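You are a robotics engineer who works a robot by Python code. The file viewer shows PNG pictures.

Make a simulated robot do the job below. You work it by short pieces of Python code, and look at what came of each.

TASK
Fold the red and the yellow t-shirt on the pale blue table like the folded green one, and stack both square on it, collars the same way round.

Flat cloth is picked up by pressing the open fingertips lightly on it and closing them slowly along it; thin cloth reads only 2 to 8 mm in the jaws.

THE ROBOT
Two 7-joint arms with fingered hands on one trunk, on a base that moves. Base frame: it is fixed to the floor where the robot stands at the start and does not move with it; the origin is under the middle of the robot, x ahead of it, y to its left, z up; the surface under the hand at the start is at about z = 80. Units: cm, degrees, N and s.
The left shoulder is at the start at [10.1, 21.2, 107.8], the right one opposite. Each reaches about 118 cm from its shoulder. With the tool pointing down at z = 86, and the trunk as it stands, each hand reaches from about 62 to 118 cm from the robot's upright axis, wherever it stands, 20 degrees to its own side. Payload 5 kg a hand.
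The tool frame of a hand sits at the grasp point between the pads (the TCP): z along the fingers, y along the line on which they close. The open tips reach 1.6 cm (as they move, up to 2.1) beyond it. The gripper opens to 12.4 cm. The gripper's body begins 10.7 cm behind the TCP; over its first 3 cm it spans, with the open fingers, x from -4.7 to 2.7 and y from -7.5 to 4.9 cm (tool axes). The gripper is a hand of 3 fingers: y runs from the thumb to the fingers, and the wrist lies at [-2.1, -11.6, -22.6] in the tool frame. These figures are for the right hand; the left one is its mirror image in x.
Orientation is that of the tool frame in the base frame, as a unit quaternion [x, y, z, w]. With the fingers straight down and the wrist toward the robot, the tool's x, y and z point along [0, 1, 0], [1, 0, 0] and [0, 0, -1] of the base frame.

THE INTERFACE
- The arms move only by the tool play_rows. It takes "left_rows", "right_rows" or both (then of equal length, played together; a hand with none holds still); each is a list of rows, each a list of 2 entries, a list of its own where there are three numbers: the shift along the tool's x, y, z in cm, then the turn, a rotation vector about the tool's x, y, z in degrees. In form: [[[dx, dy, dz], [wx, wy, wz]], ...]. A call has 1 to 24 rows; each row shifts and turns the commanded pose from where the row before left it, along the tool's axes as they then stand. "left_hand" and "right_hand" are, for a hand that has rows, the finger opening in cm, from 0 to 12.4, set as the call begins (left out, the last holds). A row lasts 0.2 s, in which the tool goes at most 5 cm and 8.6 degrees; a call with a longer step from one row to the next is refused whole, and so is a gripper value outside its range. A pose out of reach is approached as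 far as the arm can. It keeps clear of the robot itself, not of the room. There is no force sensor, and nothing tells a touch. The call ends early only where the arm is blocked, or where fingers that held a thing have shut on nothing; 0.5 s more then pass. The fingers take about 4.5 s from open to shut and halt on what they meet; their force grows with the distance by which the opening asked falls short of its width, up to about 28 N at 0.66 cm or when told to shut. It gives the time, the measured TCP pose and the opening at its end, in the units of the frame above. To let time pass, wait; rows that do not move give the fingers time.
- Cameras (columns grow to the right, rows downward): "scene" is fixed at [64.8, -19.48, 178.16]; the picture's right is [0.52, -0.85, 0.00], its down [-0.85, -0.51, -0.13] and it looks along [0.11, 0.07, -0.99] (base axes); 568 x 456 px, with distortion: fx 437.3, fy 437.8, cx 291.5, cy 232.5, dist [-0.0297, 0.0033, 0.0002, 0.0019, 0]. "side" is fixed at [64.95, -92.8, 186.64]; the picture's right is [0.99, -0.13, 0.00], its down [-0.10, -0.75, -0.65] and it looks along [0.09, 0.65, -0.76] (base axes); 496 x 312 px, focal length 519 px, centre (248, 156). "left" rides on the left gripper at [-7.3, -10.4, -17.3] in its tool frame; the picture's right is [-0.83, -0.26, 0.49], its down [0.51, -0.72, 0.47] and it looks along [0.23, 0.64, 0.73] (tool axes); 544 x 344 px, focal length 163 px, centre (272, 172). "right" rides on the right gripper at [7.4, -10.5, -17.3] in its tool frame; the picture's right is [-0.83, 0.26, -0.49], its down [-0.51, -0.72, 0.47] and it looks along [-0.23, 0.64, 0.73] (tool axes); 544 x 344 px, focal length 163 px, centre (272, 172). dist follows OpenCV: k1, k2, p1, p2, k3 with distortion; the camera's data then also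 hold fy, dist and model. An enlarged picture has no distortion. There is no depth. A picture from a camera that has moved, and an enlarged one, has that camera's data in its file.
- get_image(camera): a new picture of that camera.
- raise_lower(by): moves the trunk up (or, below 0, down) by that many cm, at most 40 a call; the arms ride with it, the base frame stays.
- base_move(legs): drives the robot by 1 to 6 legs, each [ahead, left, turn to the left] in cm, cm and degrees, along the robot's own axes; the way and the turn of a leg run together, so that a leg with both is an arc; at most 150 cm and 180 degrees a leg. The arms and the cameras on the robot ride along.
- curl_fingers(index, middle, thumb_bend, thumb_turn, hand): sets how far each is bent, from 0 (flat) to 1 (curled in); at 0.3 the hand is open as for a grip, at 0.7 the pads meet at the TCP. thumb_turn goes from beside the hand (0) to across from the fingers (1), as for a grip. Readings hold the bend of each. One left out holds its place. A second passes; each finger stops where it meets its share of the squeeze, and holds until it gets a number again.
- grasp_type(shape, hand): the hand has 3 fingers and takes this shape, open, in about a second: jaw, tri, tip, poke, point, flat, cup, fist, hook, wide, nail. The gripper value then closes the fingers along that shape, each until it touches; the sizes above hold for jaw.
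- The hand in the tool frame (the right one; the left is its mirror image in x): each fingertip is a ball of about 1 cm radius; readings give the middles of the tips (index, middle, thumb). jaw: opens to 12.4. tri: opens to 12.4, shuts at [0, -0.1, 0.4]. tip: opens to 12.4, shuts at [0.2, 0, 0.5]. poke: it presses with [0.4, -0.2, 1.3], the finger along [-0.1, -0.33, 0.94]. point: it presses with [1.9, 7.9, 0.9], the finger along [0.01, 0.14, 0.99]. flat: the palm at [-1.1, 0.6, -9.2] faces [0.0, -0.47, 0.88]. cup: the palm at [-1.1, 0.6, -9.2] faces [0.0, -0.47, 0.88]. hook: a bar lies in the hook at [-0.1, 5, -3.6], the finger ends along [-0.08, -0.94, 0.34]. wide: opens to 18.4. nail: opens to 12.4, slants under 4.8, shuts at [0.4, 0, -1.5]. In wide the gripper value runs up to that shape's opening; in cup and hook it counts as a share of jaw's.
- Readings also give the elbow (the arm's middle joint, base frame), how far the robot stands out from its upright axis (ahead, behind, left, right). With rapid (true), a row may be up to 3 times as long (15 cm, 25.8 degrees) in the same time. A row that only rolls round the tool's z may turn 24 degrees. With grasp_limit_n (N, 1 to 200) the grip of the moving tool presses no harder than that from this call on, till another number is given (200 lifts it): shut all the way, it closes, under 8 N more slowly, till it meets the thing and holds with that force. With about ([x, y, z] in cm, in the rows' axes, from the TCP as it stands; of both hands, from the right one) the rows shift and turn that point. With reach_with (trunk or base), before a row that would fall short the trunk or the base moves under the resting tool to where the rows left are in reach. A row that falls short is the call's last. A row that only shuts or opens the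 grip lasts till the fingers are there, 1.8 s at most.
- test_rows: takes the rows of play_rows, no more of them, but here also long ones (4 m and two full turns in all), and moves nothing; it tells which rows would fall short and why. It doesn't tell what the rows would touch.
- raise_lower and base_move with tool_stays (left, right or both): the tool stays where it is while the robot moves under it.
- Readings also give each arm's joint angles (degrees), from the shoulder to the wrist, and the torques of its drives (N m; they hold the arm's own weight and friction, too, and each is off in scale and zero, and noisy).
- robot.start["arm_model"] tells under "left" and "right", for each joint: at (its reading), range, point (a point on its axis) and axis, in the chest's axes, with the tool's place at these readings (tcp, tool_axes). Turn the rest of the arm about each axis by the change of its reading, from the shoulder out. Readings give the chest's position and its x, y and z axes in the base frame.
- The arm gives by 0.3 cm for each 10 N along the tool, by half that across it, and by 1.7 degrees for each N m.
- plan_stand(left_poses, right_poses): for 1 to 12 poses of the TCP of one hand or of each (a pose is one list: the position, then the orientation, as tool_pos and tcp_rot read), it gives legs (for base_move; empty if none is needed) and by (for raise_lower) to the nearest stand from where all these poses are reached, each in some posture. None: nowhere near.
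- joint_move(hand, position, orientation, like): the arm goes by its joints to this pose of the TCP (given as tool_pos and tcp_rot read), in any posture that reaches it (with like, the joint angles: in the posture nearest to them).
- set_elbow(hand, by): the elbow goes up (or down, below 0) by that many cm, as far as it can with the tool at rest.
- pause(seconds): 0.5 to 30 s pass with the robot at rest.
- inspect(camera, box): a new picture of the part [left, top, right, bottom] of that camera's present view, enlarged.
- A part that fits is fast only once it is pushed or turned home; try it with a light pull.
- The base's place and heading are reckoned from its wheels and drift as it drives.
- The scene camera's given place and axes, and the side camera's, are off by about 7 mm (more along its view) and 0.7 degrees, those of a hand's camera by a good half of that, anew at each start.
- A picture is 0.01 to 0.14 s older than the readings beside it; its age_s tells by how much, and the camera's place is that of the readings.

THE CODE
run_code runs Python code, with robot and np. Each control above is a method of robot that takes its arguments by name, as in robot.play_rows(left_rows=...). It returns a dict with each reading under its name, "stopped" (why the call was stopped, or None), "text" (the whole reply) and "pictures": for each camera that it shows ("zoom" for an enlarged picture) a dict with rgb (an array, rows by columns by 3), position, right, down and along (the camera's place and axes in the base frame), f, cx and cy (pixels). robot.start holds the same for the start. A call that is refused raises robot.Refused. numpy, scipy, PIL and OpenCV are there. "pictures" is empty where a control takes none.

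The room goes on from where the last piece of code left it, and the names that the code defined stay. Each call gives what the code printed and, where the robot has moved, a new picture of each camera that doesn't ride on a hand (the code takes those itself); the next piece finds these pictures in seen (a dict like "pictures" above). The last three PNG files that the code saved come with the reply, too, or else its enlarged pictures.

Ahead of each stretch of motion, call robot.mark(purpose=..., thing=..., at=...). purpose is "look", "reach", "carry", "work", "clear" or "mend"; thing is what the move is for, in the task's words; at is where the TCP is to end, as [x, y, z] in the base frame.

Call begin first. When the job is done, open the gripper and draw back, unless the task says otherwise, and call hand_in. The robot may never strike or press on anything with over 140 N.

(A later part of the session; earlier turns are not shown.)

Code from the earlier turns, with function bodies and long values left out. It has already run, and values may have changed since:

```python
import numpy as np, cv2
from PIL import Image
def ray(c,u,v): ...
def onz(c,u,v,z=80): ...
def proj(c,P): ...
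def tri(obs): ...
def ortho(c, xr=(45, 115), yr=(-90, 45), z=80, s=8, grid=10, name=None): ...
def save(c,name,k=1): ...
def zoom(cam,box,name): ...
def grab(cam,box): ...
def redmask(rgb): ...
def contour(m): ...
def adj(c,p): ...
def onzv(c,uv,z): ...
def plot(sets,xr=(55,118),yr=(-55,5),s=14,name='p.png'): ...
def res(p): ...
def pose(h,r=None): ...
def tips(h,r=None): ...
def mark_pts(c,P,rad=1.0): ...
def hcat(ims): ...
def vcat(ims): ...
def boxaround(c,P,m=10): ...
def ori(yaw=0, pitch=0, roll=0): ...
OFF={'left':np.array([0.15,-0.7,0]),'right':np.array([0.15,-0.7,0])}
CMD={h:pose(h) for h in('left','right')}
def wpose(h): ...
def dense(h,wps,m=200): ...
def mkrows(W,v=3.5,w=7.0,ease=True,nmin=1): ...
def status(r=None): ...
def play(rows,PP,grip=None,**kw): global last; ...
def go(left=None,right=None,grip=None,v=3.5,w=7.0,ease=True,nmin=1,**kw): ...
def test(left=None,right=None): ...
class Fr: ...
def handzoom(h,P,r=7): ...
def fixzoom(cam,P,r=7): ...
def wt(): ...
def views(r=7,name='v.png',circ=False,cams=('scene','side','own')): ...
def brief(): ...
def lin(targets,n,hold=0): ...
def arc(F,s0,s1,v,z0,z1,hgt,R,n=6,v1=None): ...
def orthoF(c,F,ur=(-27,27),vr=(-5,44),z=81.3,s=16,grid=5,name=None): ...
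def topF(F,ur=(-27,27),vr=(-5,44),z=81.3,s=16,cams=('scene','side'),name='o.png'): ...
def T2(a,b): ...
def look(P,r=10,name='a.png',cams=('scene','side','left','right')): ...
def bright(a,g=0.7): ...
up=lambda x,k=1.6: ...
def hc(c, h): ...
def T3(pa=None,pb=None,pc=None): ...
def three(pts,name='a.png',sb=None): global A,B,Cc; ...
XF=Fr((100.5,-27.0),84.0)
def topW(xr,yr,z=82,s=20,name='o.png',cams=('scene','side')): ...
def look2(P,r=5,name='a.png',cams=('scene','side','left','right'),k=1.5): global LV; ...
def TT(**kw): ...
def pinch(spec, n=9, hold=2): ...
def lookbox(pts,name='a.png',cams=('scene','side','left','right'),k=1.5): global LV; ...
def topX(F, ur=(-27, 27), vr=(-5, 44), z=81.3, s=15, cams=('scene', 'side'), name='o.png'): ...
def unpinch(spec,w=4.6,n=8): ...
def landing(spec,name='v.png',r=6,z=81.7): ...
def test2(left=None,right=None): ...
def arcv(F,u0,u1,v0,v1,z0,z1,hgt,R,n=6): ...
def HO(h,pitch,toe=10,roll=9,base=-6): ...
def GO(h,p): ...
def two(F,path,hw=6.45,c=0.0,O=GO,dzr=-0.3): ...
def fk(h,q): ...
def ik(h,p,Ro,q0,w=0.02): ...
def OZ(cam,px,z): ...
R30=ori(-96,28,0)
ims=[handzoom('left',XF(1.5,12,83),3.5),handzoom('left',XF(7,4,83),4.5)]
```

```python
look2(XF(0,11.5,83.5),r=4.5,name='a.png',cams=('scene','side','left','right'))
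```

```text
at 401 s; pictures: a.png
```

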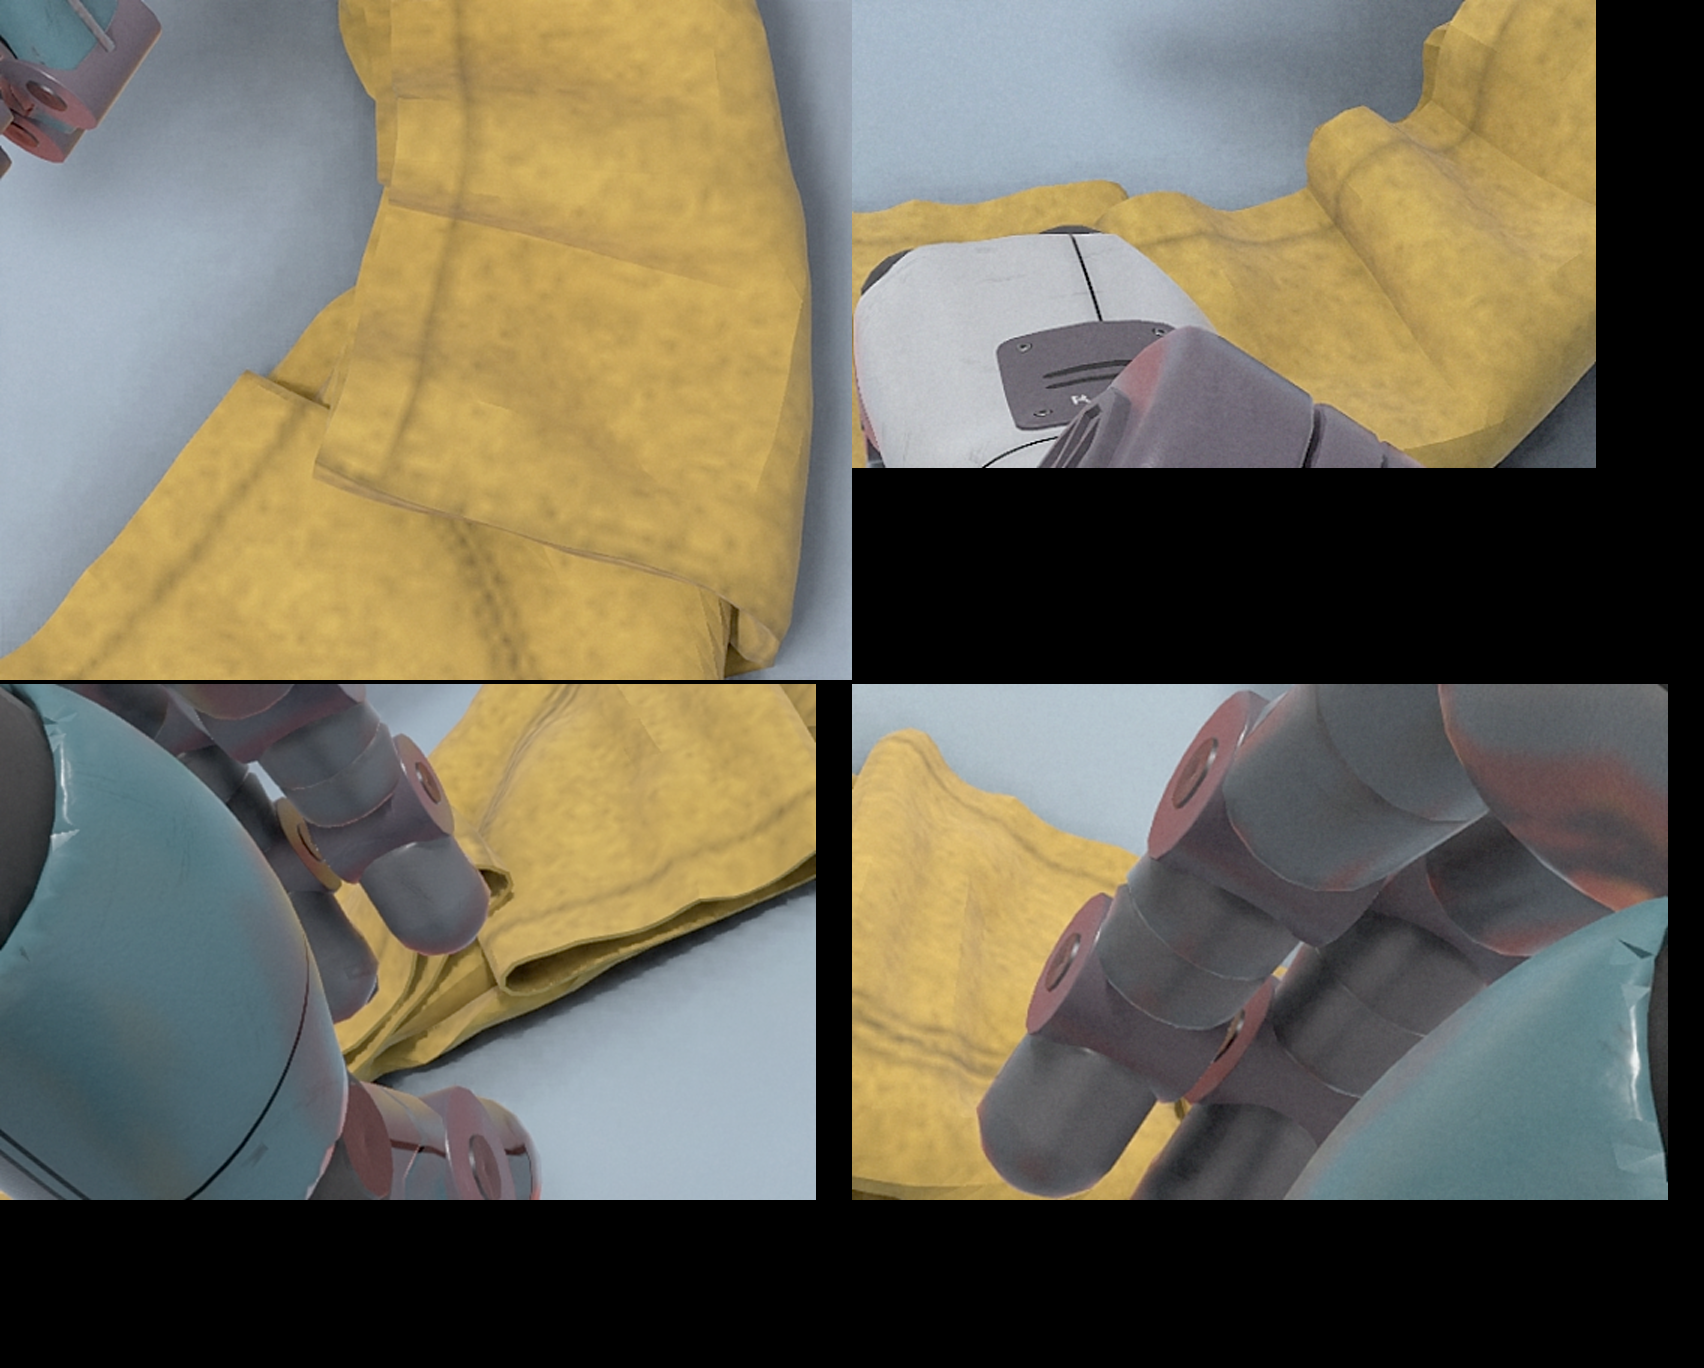

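```python
for nm,kw in dict(C=dict(scene=(314,470),left=(511,880)),cuff=dict(scene=(246,372),left=(508,965),side=(1120,183)),ridge=dict(scene=(398,130),side=(1362,107)),val=dict(scene=(366,270),side=(1260,203))).items():
    P,e=TT(**kw);print(nm,P,XF.inv(P),e)
for px in[(314,470),(342,350),(388,205),(460,520),(715,595),(352,290)]:
    print(px,[XF.inv(OZ('scene',px,z)).round(1) for z in(82,83.5)])
for px in[(420,955),(405,1000),(350,1055),(440,1050)]: print(px,[XF.inv(OZ('left',px,z)).round(1) for z in(81,82,83,84)])
```

```text
C [85.9, -25.1, 84.2] [ 0.36347604 14.71862375] [[-0.0, -0.0], [0.0, 0.0]]
cuff [87.0, -23.1, 83.4] [ 2.46750114 13.83370659] [[3.5, 4.9], [-3.3, 4.4], [-3.4, -2.7]]
ridge [92.9, -23.0, 85.1] [3.18367126 7.97648026] [[4.6, -8.2], [-7.4, 2.4]]
val [90.5, -24.0, 82.9] [ 1.93828105 10.25880434] [[1.7, -3.1], [-3.0, 1.0]]
(314, 470) [array([ 0.2, 14.2]), array([ 0.3, 14.6])]
(342, 350) [array([ 1.3, 11.8]), array([ 1.3, 12.2])]
(388, 205) [array([2.3, 8.7]), array([2.4, 9.2])]
(460, 520) [array([-2.8, 13.3]), array([-2.7, 13.6])]
(715, 595) [array([-7.9, 11.3]), array([-7.8, 11.8])]
(352, 290) [array([ 1.9, 10.7]), array([ 1.9, 11.1])]
(420, 955) [array([-4.2, 10. ]), array([-2.5, 10.6]), array([-0.8, 11.3]), array([ 0.9, 11.9])]
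(405, 1000) [array([-2.5,  9.4]), array([-0.9, 10.1]), array([ 0.8, 10.7]), array([ 2.3, 11.4])]
(350, 1055) [array([-1.4,  7.6]), array([0.2, 8.4]), array([1.8, 9.1]), array([3.3, 9.9])]
(440, 1050) [array([ 0.5, 10.5]), array([ 1.9, 11.2]), array([ 3.4, 11.7]), array([ 4.8, 12.4])]
at 401 s; pictures: none, as the robot has not moved
```

```python
RC=ori(88,-8,0)
Lw=[(XF(17,10,91),ori(-96,27,0)),(XF(21,5,91),ori(-96,30,0)),(XF(21.5,4.5,90),ori(-96,30,0))]
Rw=[(XF(-10,15,94),ori(86,-4,0)),(XF(-0.8,12.3,88.5),RC),(XF(0.2,12.2,85.3),RC)]
robot.mark(purpose="reach",thing="yellow t-shirt, top hem corner",at=list(map(float,XF(0.2,12.2,84))))
go(left=Lw,right=Rw,grip={'right':4.6},v=3);status()
print([np.round(list(XF.inv(t))+[t[2]],1).tolist() for t in tips('right')-OFF['right']])
look2(XF(0.5,12,83.5),r=4.5,name='a.png',cams=('scene','side','left','right'))
```

```text
left world [98.18 -5.17 90.15] err [-0.09 -0.02  0.15] 0.5deg grip 2.72 q [100.8, 32.4, -67.6, 29.1, 137.2, -96.8, -100.5] elb [60.0, 8.19, 110.51]
    tips [[97.04, -7.33, 90.92], [99.52, -7.52, 90.75], [98.3, -3.34, 88.54]] tau [50.41, 6.94, 6.43, 3.7, 1.86, -0.64, 0.38]
right world [ 88.32 -25.5   85.29] err [-0.07  0.03 -0.01] 0.2deg grip 4.64 q [108.9, 19.9, -90.8, 78.4, 97.9, -59.5, -34.7] elb [64.31, -70.01, 114.21]
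    tips [[87.67, -22.37, 84.4], [90.0, -22.49, 84.35], [88.17, -28.89, 85.52]] tau [50.64, 2.28, 17.32, 2.6, 0.24, 0.46, 0.17]
[[3.3, 13.2, 84.4], [3.4, 10.9, 84.3], [-3.2, 12.1, 85.5]]
at 406 s; pictures: scene, side, a.png
```

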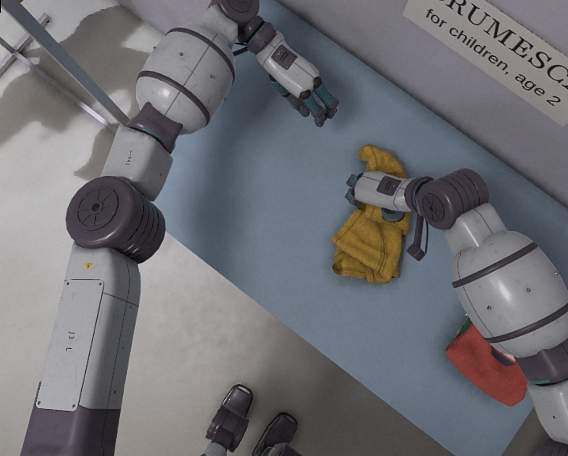

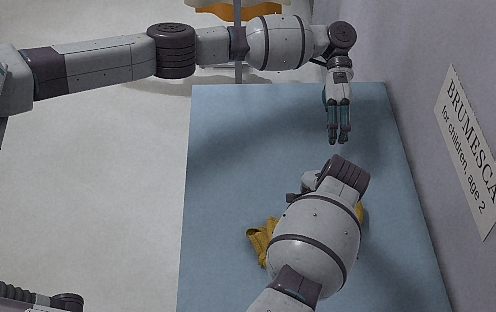

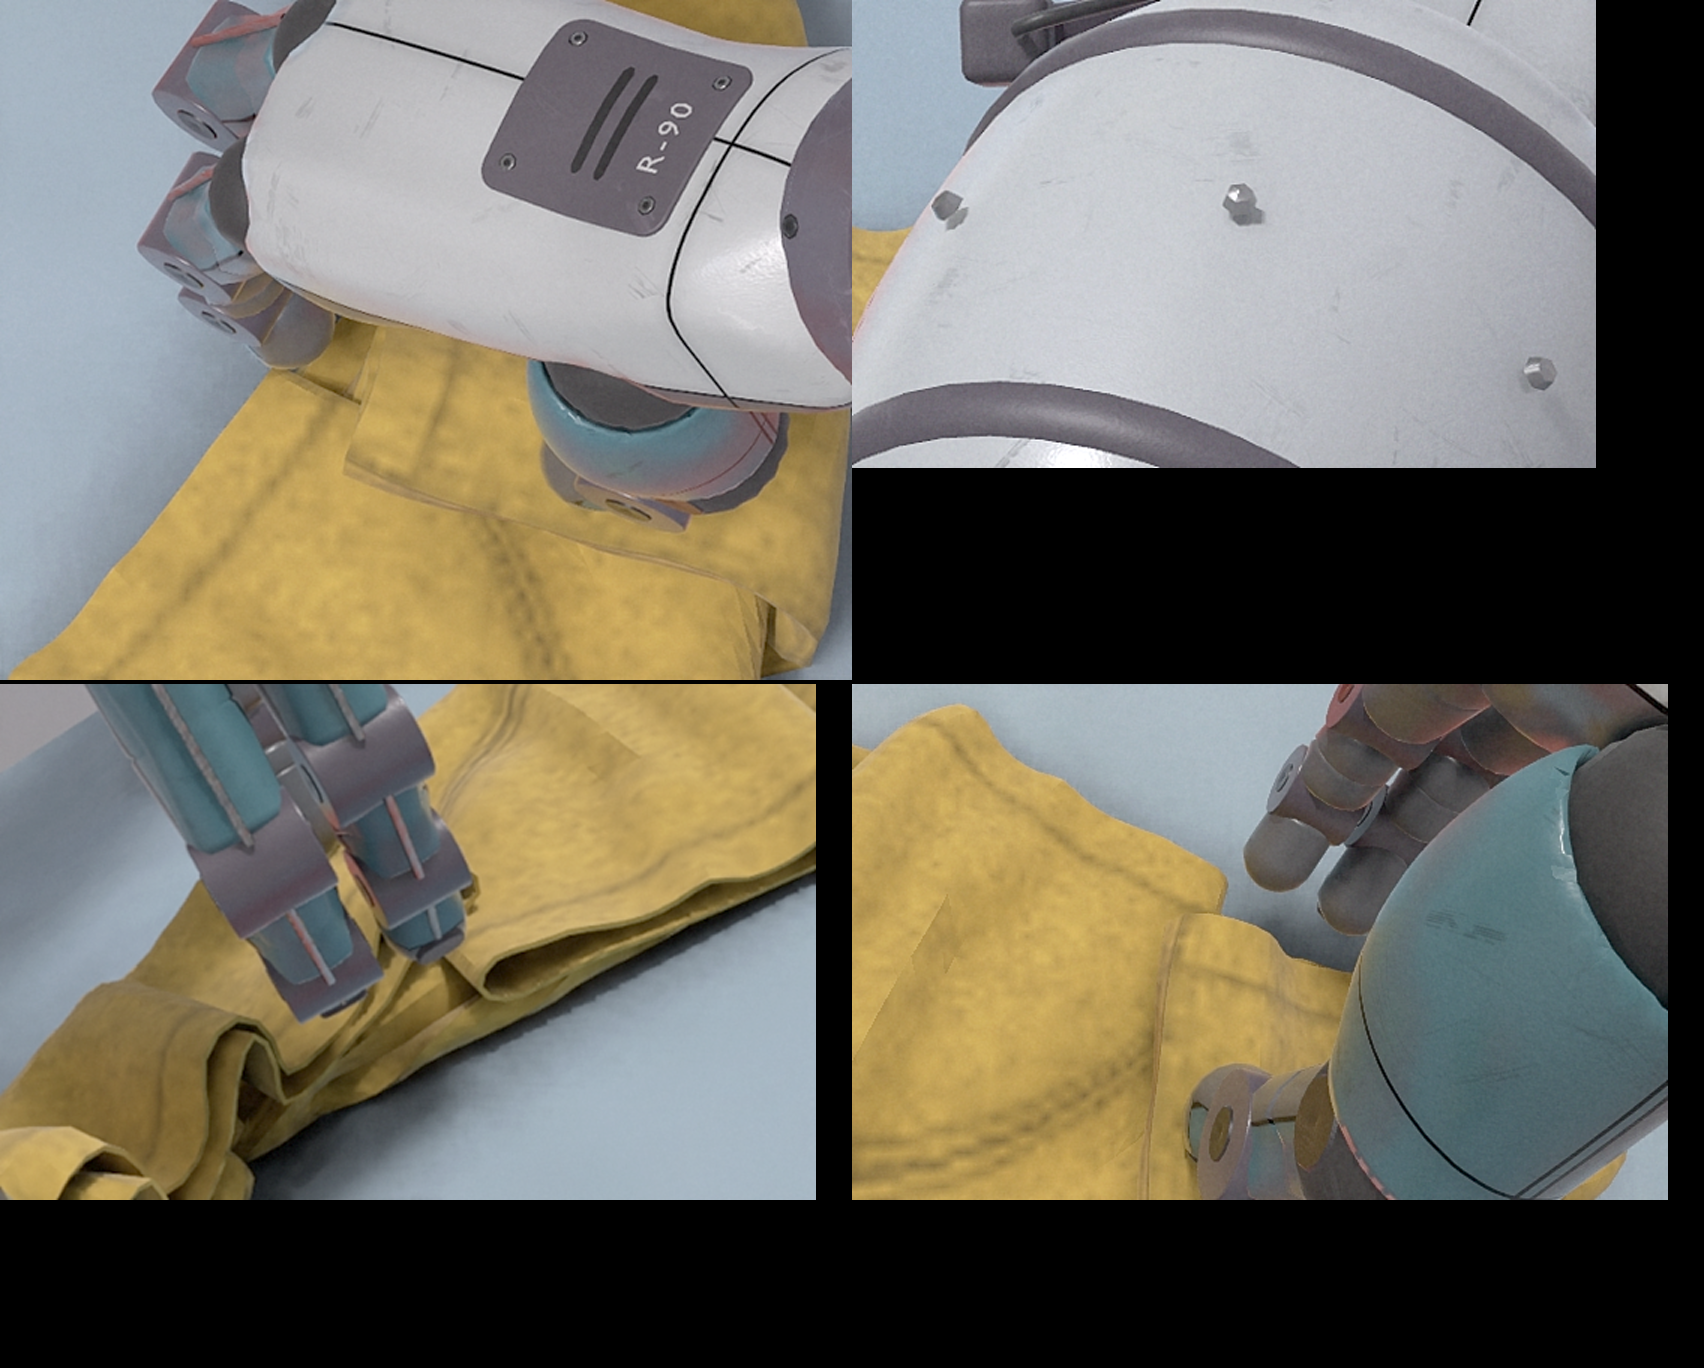

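```python
RC=ori(90,-14,0)
go(right=[(XF(0.0,11.7,84.25),RC)],v=1.5)
print([np.round(list(XF.inv(t))+[t[2]],1).tolist() for t in tips('right')-OFF['right']])
look2(XF(0.5,12,83.5),r=4.5,name='a.png',cams=('left','right'))
play(*lin({'right':(XF(-1.0,11.6,84.0),RC)},5),grip={'right':2.4})
print([np.round(list(XF.inv(t))+[t[2]],1).tolist() for t in tips('right')-OFF['right']])
look2(XF(0.5,12,83.5),r=4.5,name='b.png',cams=('left','right','scene'))
```

```text
[[2.9, 12.8, 83.0], [3.1, 10.5, 83.0], [-3.3, 11.5, 84.8]]
[[-0.0, 12.6, 83.4], [0.5, 10.2, 83.3], [-1.7, 11.7, 84.2]]
at 413 s; pictures: scene, side, a.png, b.png
```

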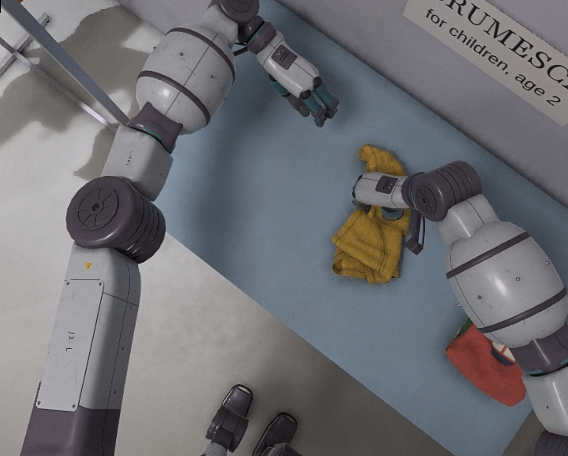

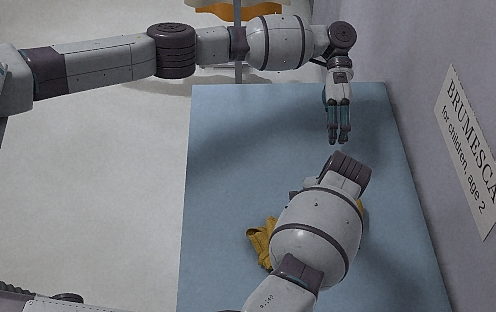

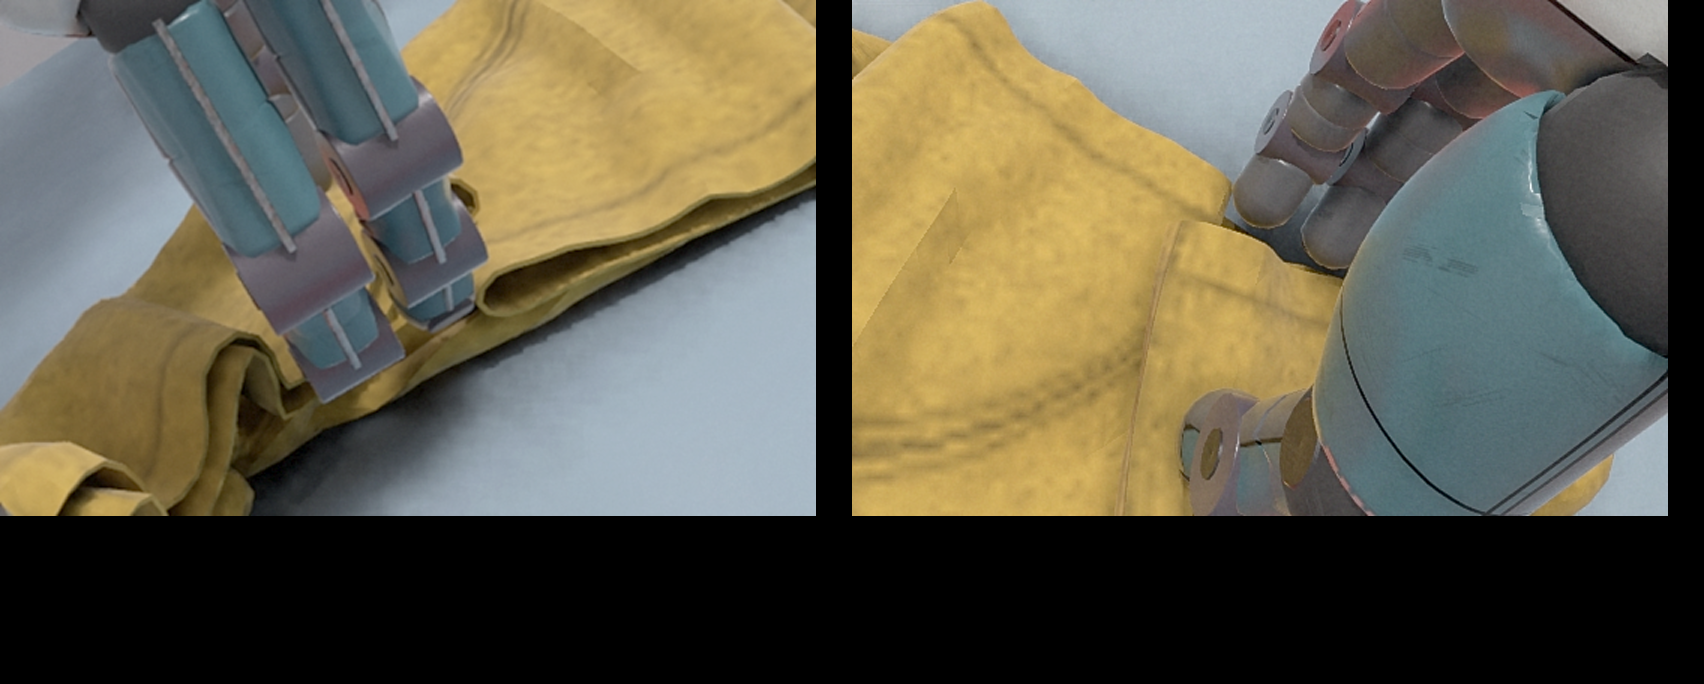

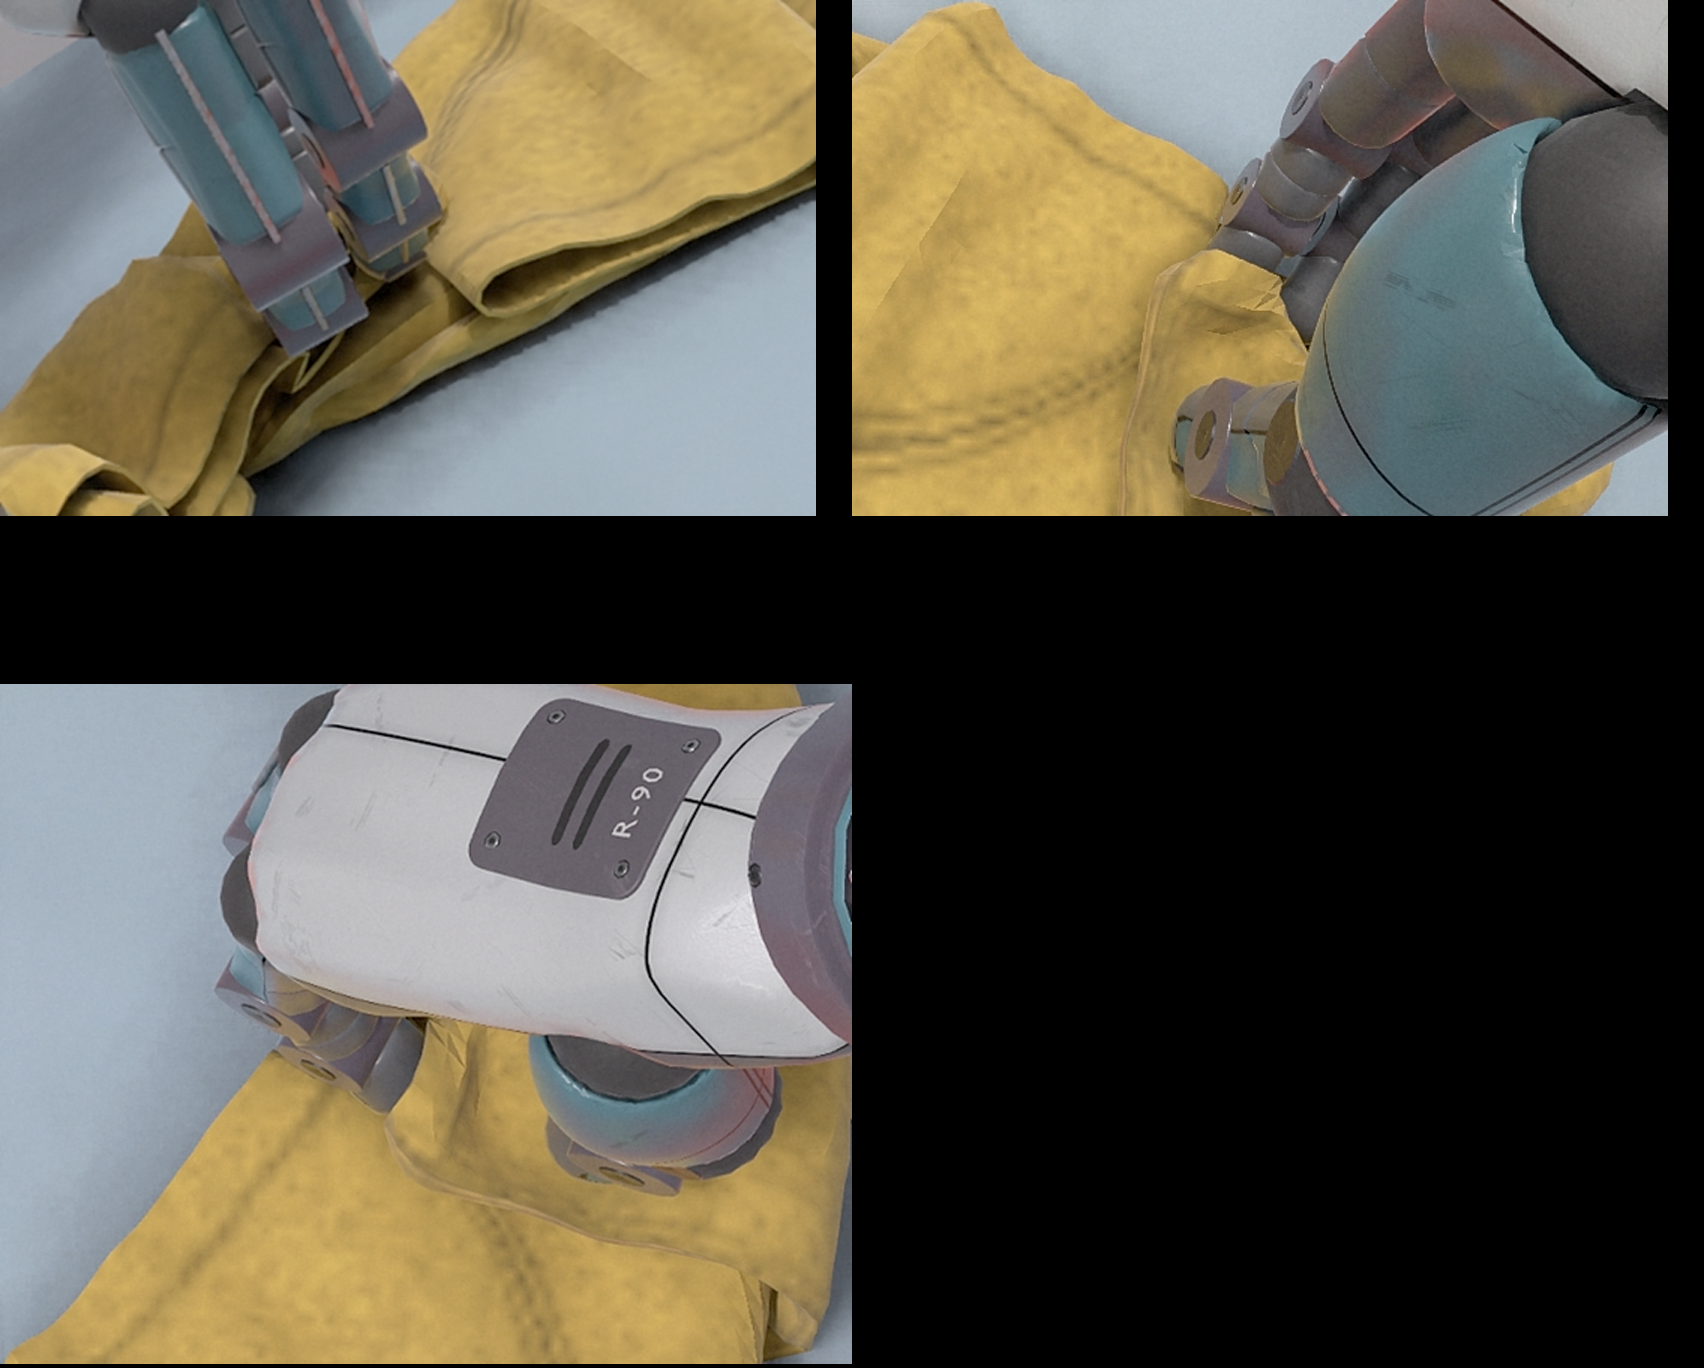

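```python
brief()
pinch({'right':(-0.7,0.1)},n=6)
look2(XF(-1,12,84),r=4.5,name='a.png',cams=('left','right'))
p=CMD['right'][0]-OFF['right']
go(right=[(p+[0.5,-1,5],RC)],v=2);brief()
look2(XF(-2,11,86),r=7,name='b.png',cams=('left','right','scene'))
```

```text
l z 90.00 err [-0.09 -0.04  0.16] rot [ 0.4 -0.3 -0.1] g 2.72 [[-0.91, 2.35, 0.45], [1.57, 2.21, 0.55], [-0.06, -2.39, 0.5]] [50.25, 6.64, 6.61, 3.73, 1.95, -0.71, 0.35]
r z 84.00 err [-0.1  -0.01 -0.01] rot [0.1 0.1 0.1] g 1.48 [[0.81, 1.19, 0.3], [-1.66, 1.46, 0.33], [0.07, -0.72, -0.02]] [51.99, 1.68, 16.66, 0.97, 0.18, 0.19, 0.13]
l z 90.00 err [-0.08 -0.03  0.15] rot [ 0.4 -0.3 -0.1] g 2.72 [[-0.91, 2.35, 0.45], [1.57, 2.21, 0.55], [-0.06, -2.39, 0.5]] [50.03, 6.57, 6.71, 4.0, 1.93, -0.7, 0.3]
r z 84.10 err [-0.14 -0.02  0.01] rot [ 0.3  0.1 -0. ] g 0.0 [[1.06, 0.72, 0.66], [-1.6, 0.22, 0.41], [0.11, -0.77, 0.43]] [51.99, 0.79, 17.81, 0.88, 0.28, 0.14, 0.1]
l z 90.00 err [-0.09 -0.04  0.14] rot [ 0.4 -0.3 -0.1] g 2.72 [[-0.91, 2.35, 0.45], [1.57, 2.21, 0.55], [-0.06, -2.39, 0.5]] [50.13, 7.21, 6.62, 3.86, 1.91, -0.6, 0.36]
r z 89.10 err [-0.11  0.05 -0.06] rot [ 0.3  0.1 -0. ] g 0.0 [[1.06, 0.72, 0.66], [-1.47, 0.31, 0.47], [0.11, -0.77, 0.43]] [52.27, 0.47, 17.44, -0.32, 0.16, 0.04, 0.24]
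at 417 s; pictures: scene, side, a.png, b.png
```

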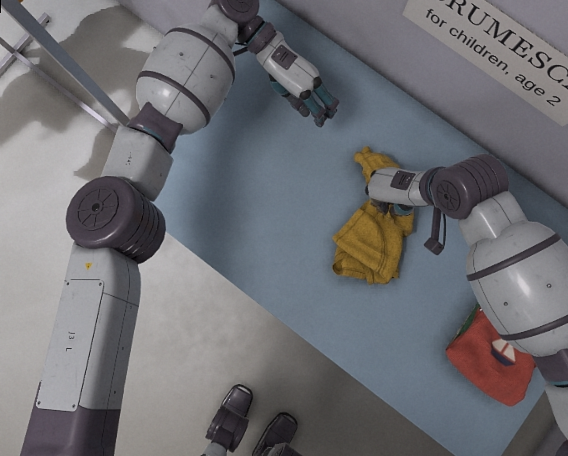

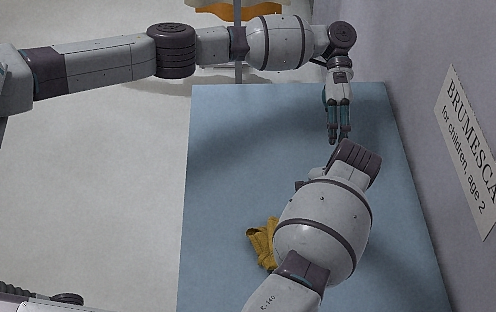

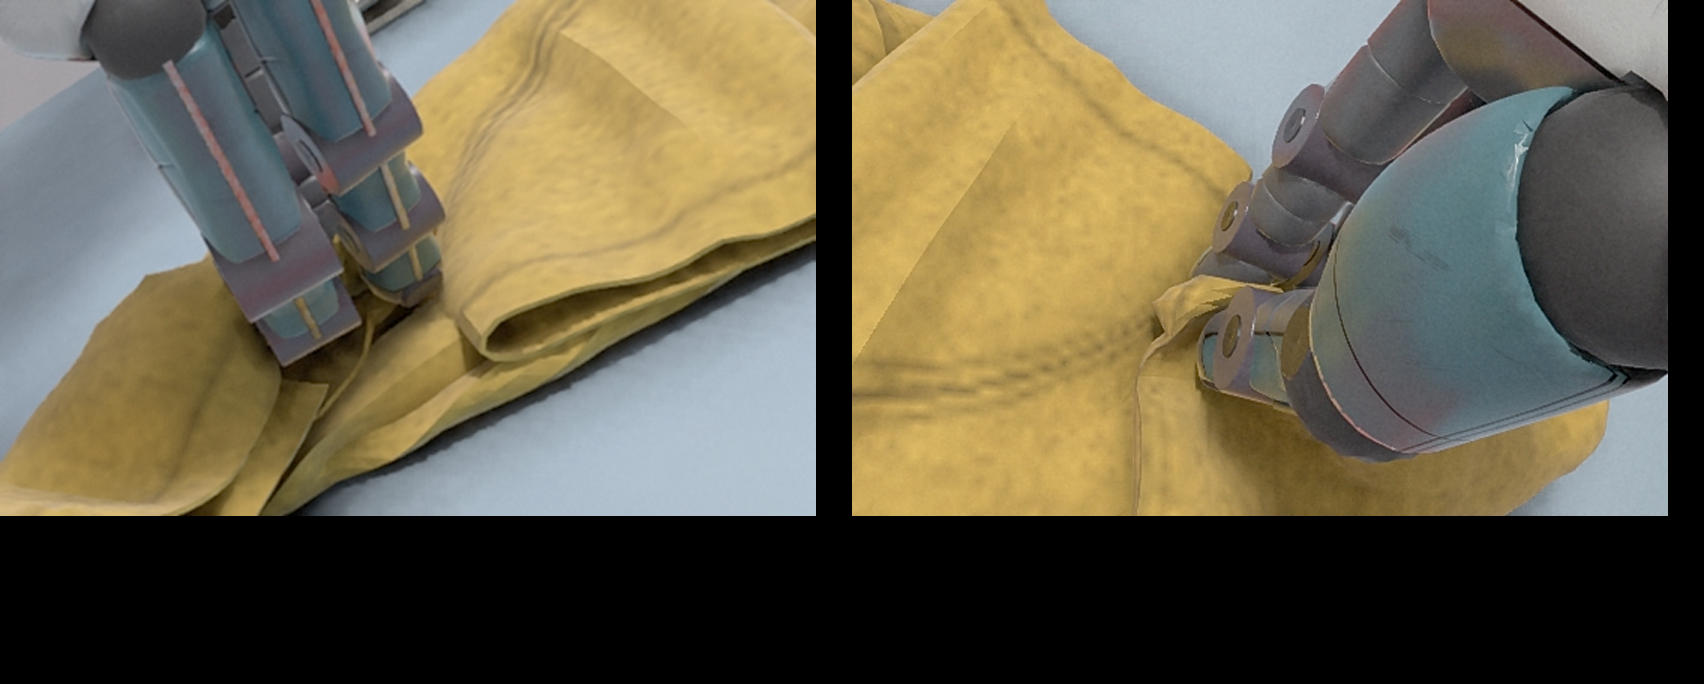

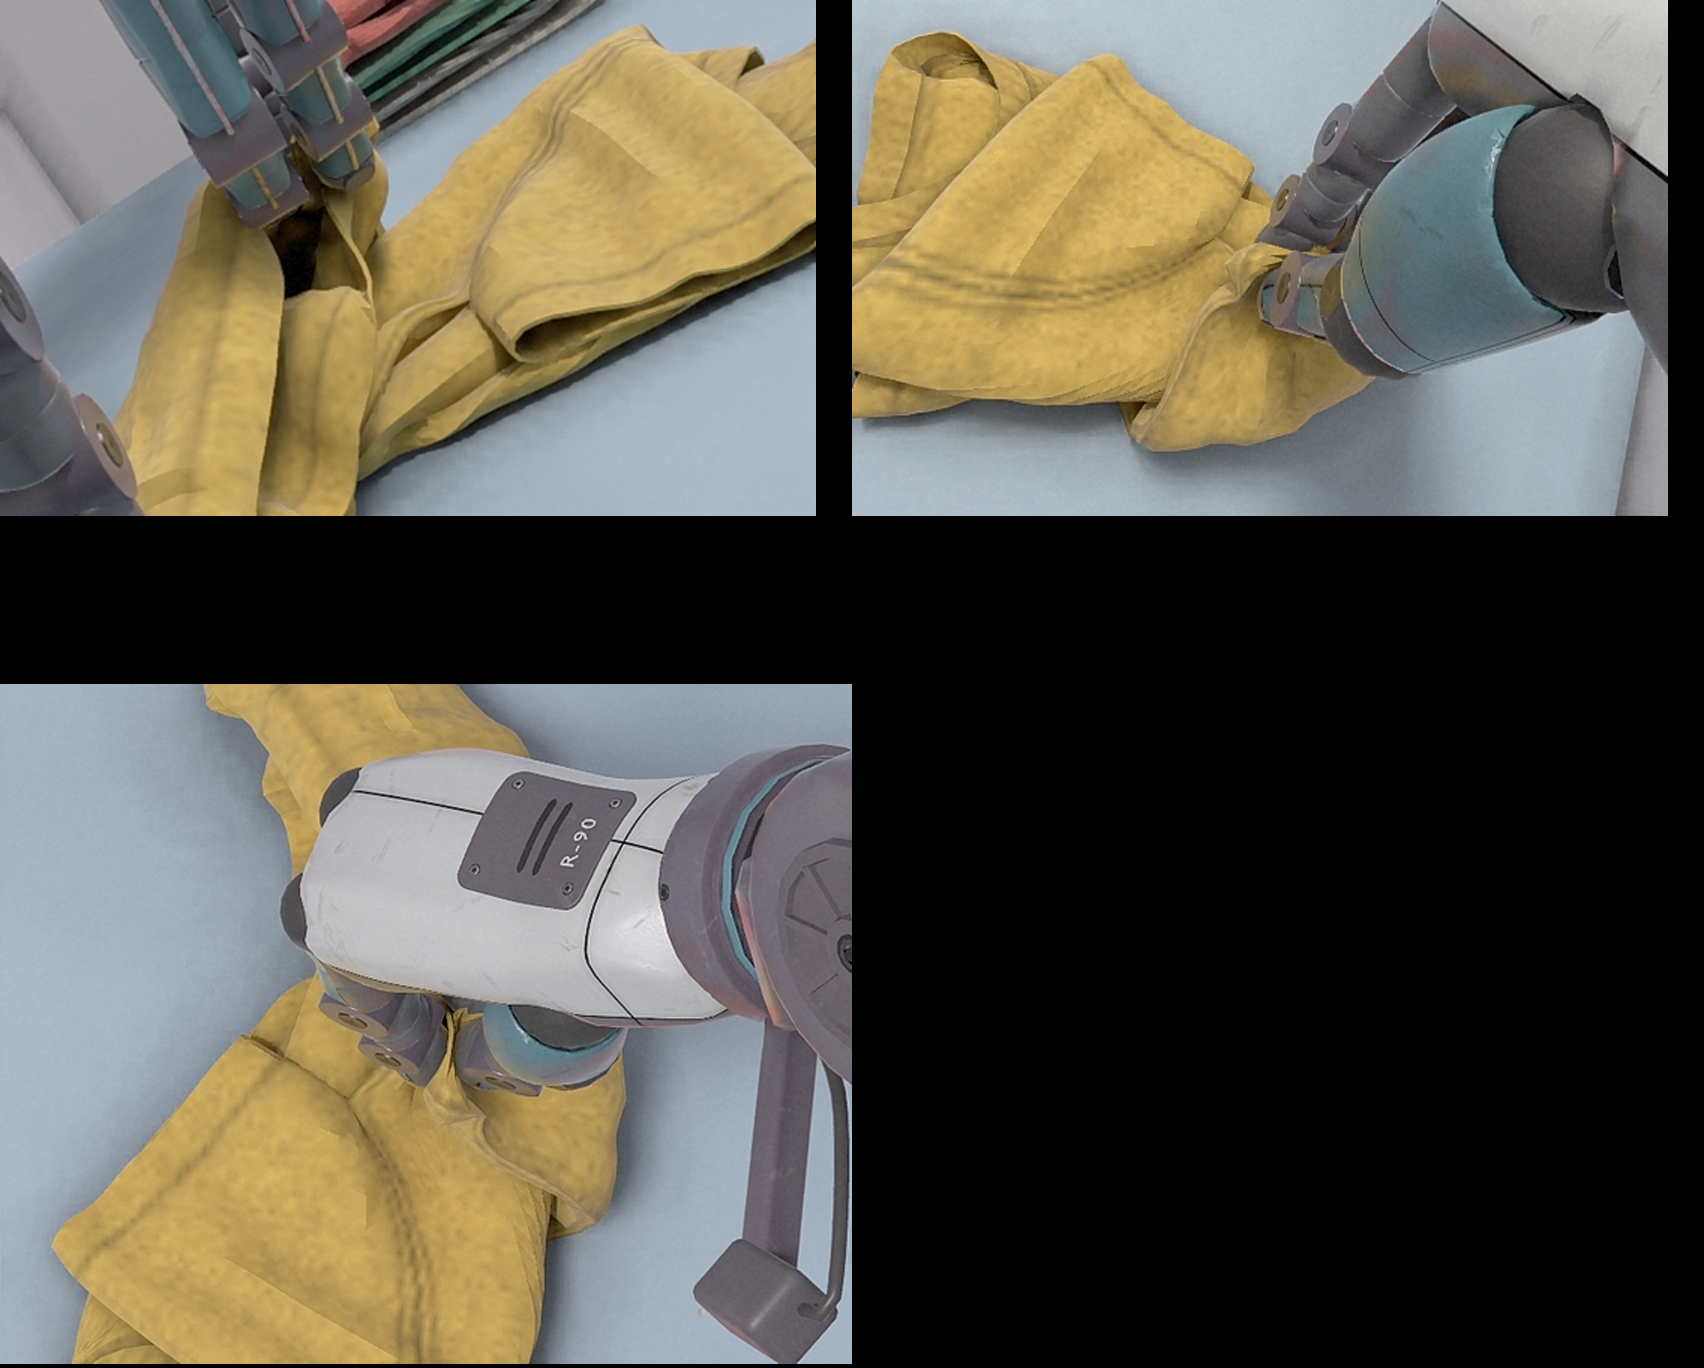

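```python
Rw=[(XF(-6,9,95),ori(100,-14,0)),(XF(-12,5,99),ori(115,-16,0)),(XF(-15,2,99),ori(125,-18,0))]
r=test2(right=Rw)
robot.mark(purpose="work",thing="yellow t-shirt, unroll the hem",at=list(map(float,XF(-15,2,99))))
go(right=Rw,v=2.5);status()
lookbox([XF(u,v,z) for u in(-17,11) for v in(-2,28) for z in(81,92)],name='a.png')
```

```text
every row is in reach
right fingertips at the last pose, as now bent (base frame): [[95.8, -42.5, 98.2], [98.1, -41.4, 98.4], [97.3, -43.1, 98.8]]
left world [98.18 -5.17 90.16] err [-0.09 -0.02  0.16] 0.5deg grip 2.72 q [100.9, 32.4, -67.7, 29.2, 137.2, -96.7, -100.4] elb [60.01, 8.19, 110.51]
    tips [[97.05, -7.33, 90.93], [99.52, -7.51, 90.77], [98.3, -3.34, 88.55]] tau [49.62, 6.18, 6.57, 3.44, 2.03, -0.74, 0.28]
right world [ 96.82 -41.7   98.99] err [-0.12  0.01 -0.01] 0.2deg grip 0.0 q [118.9, 20.1, -87.8, 60.7, 108.1, -90.3, -84.6] elb [64.89, -70.1, 122.42]
    tips [[95.68, -41.91, 98.14], [97.94, -40.73, 98.45], [97.23, -42.47, 98.82]] tau [55.15, 2.54, 15.05, 0.62, 0.33, -0.42, 0.25]
at 419 s; pictures: scene, side, a.png
```

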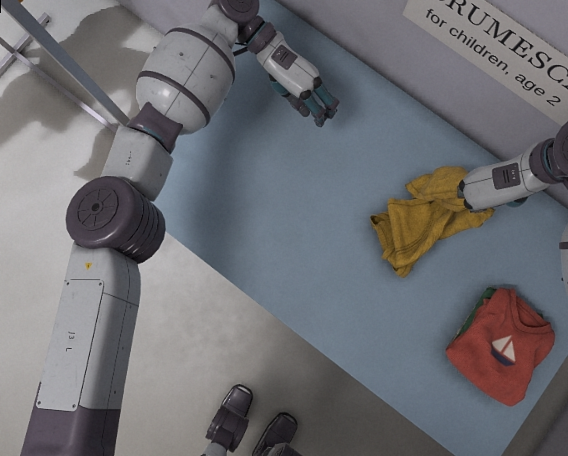

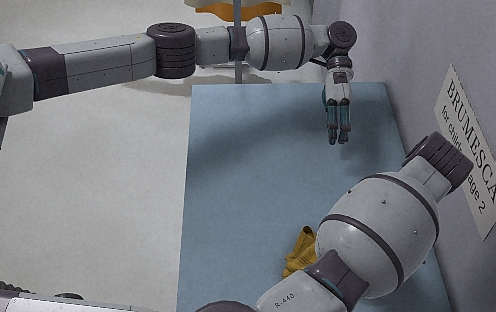

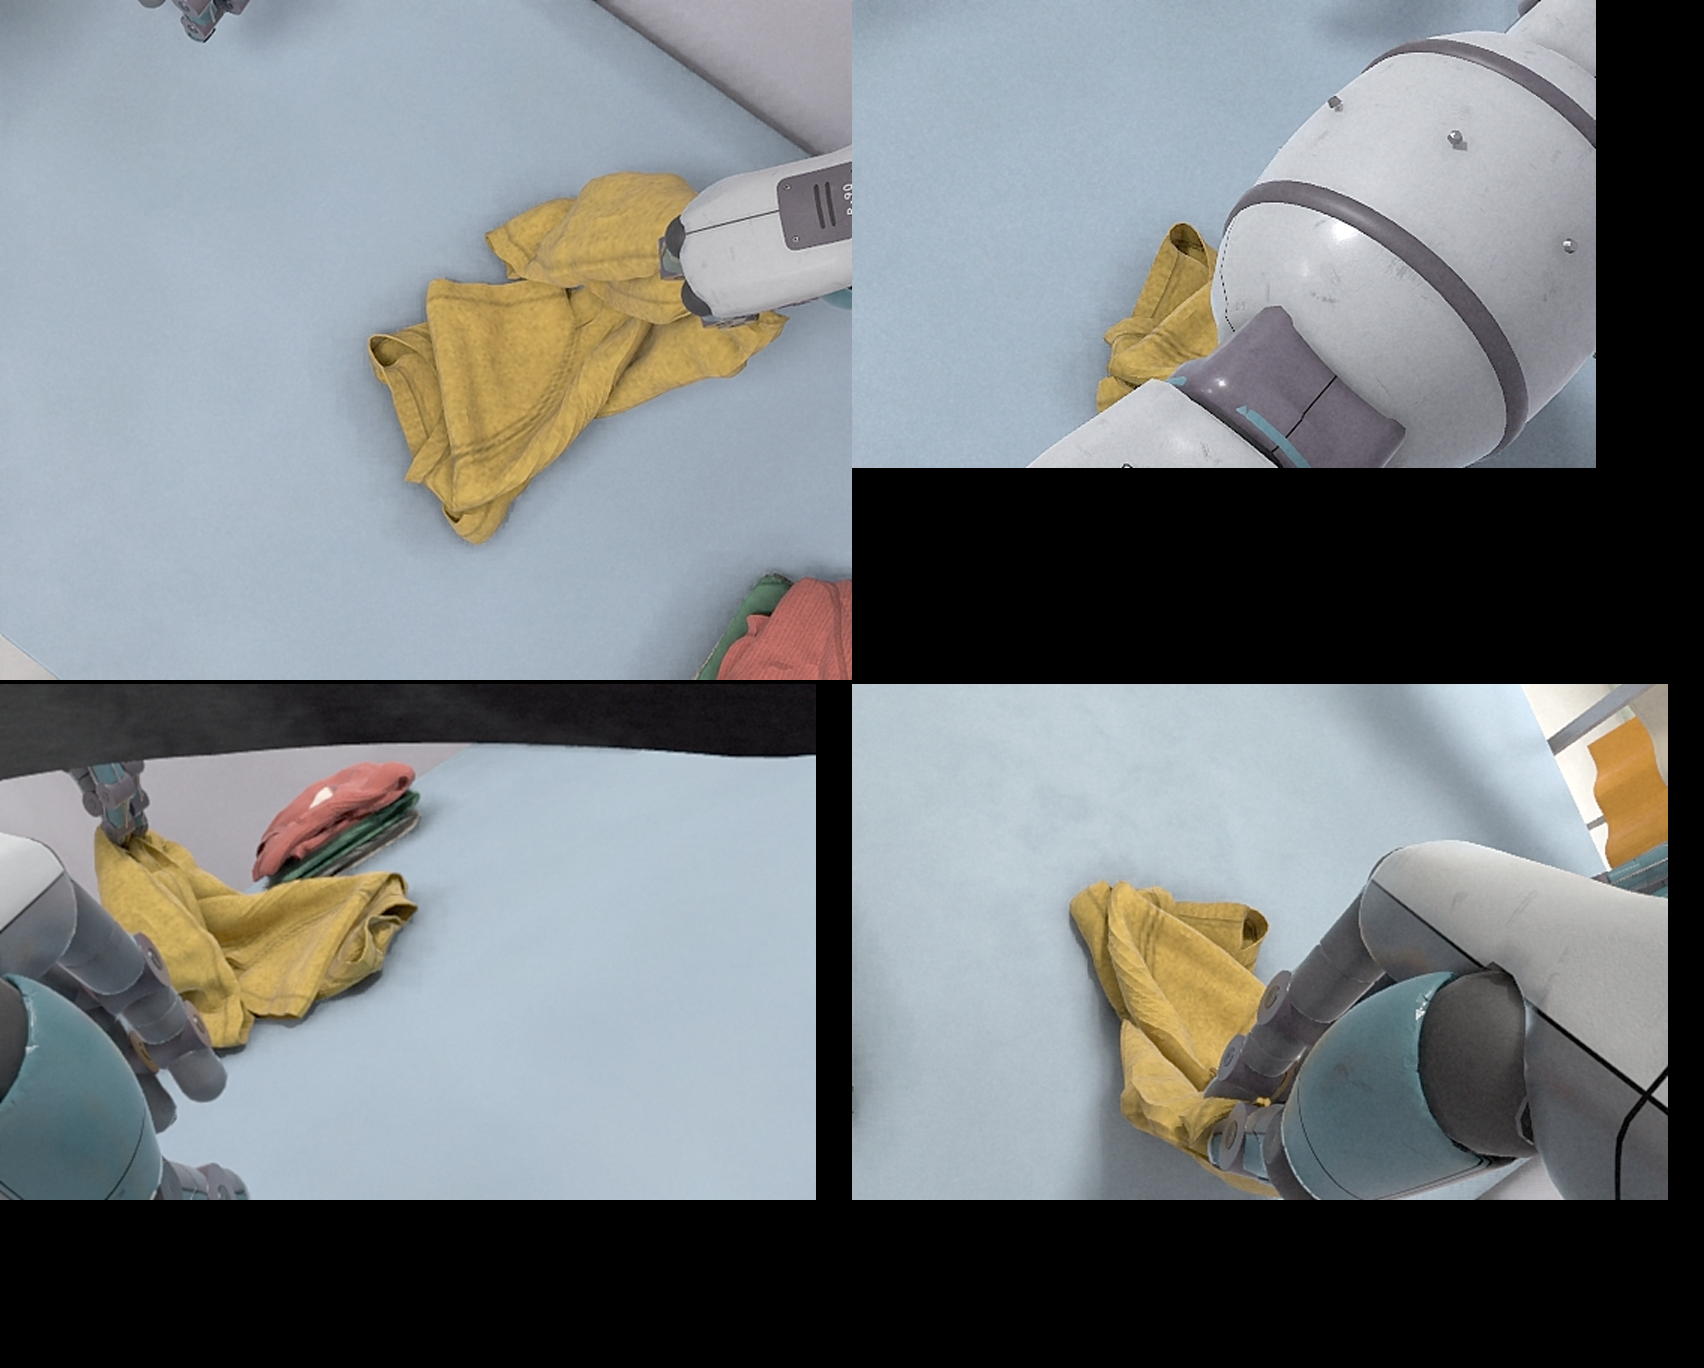

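```python
topX(XF,ur=(-22,8),vr=(-4,28),z=82,s=26,cams=('scene',))
look2(XF(-3,5,83),r=5.5,name='a.png',cams=('scene','left'))
```

```text
at 419 s; pictures: o.png, a.png
```

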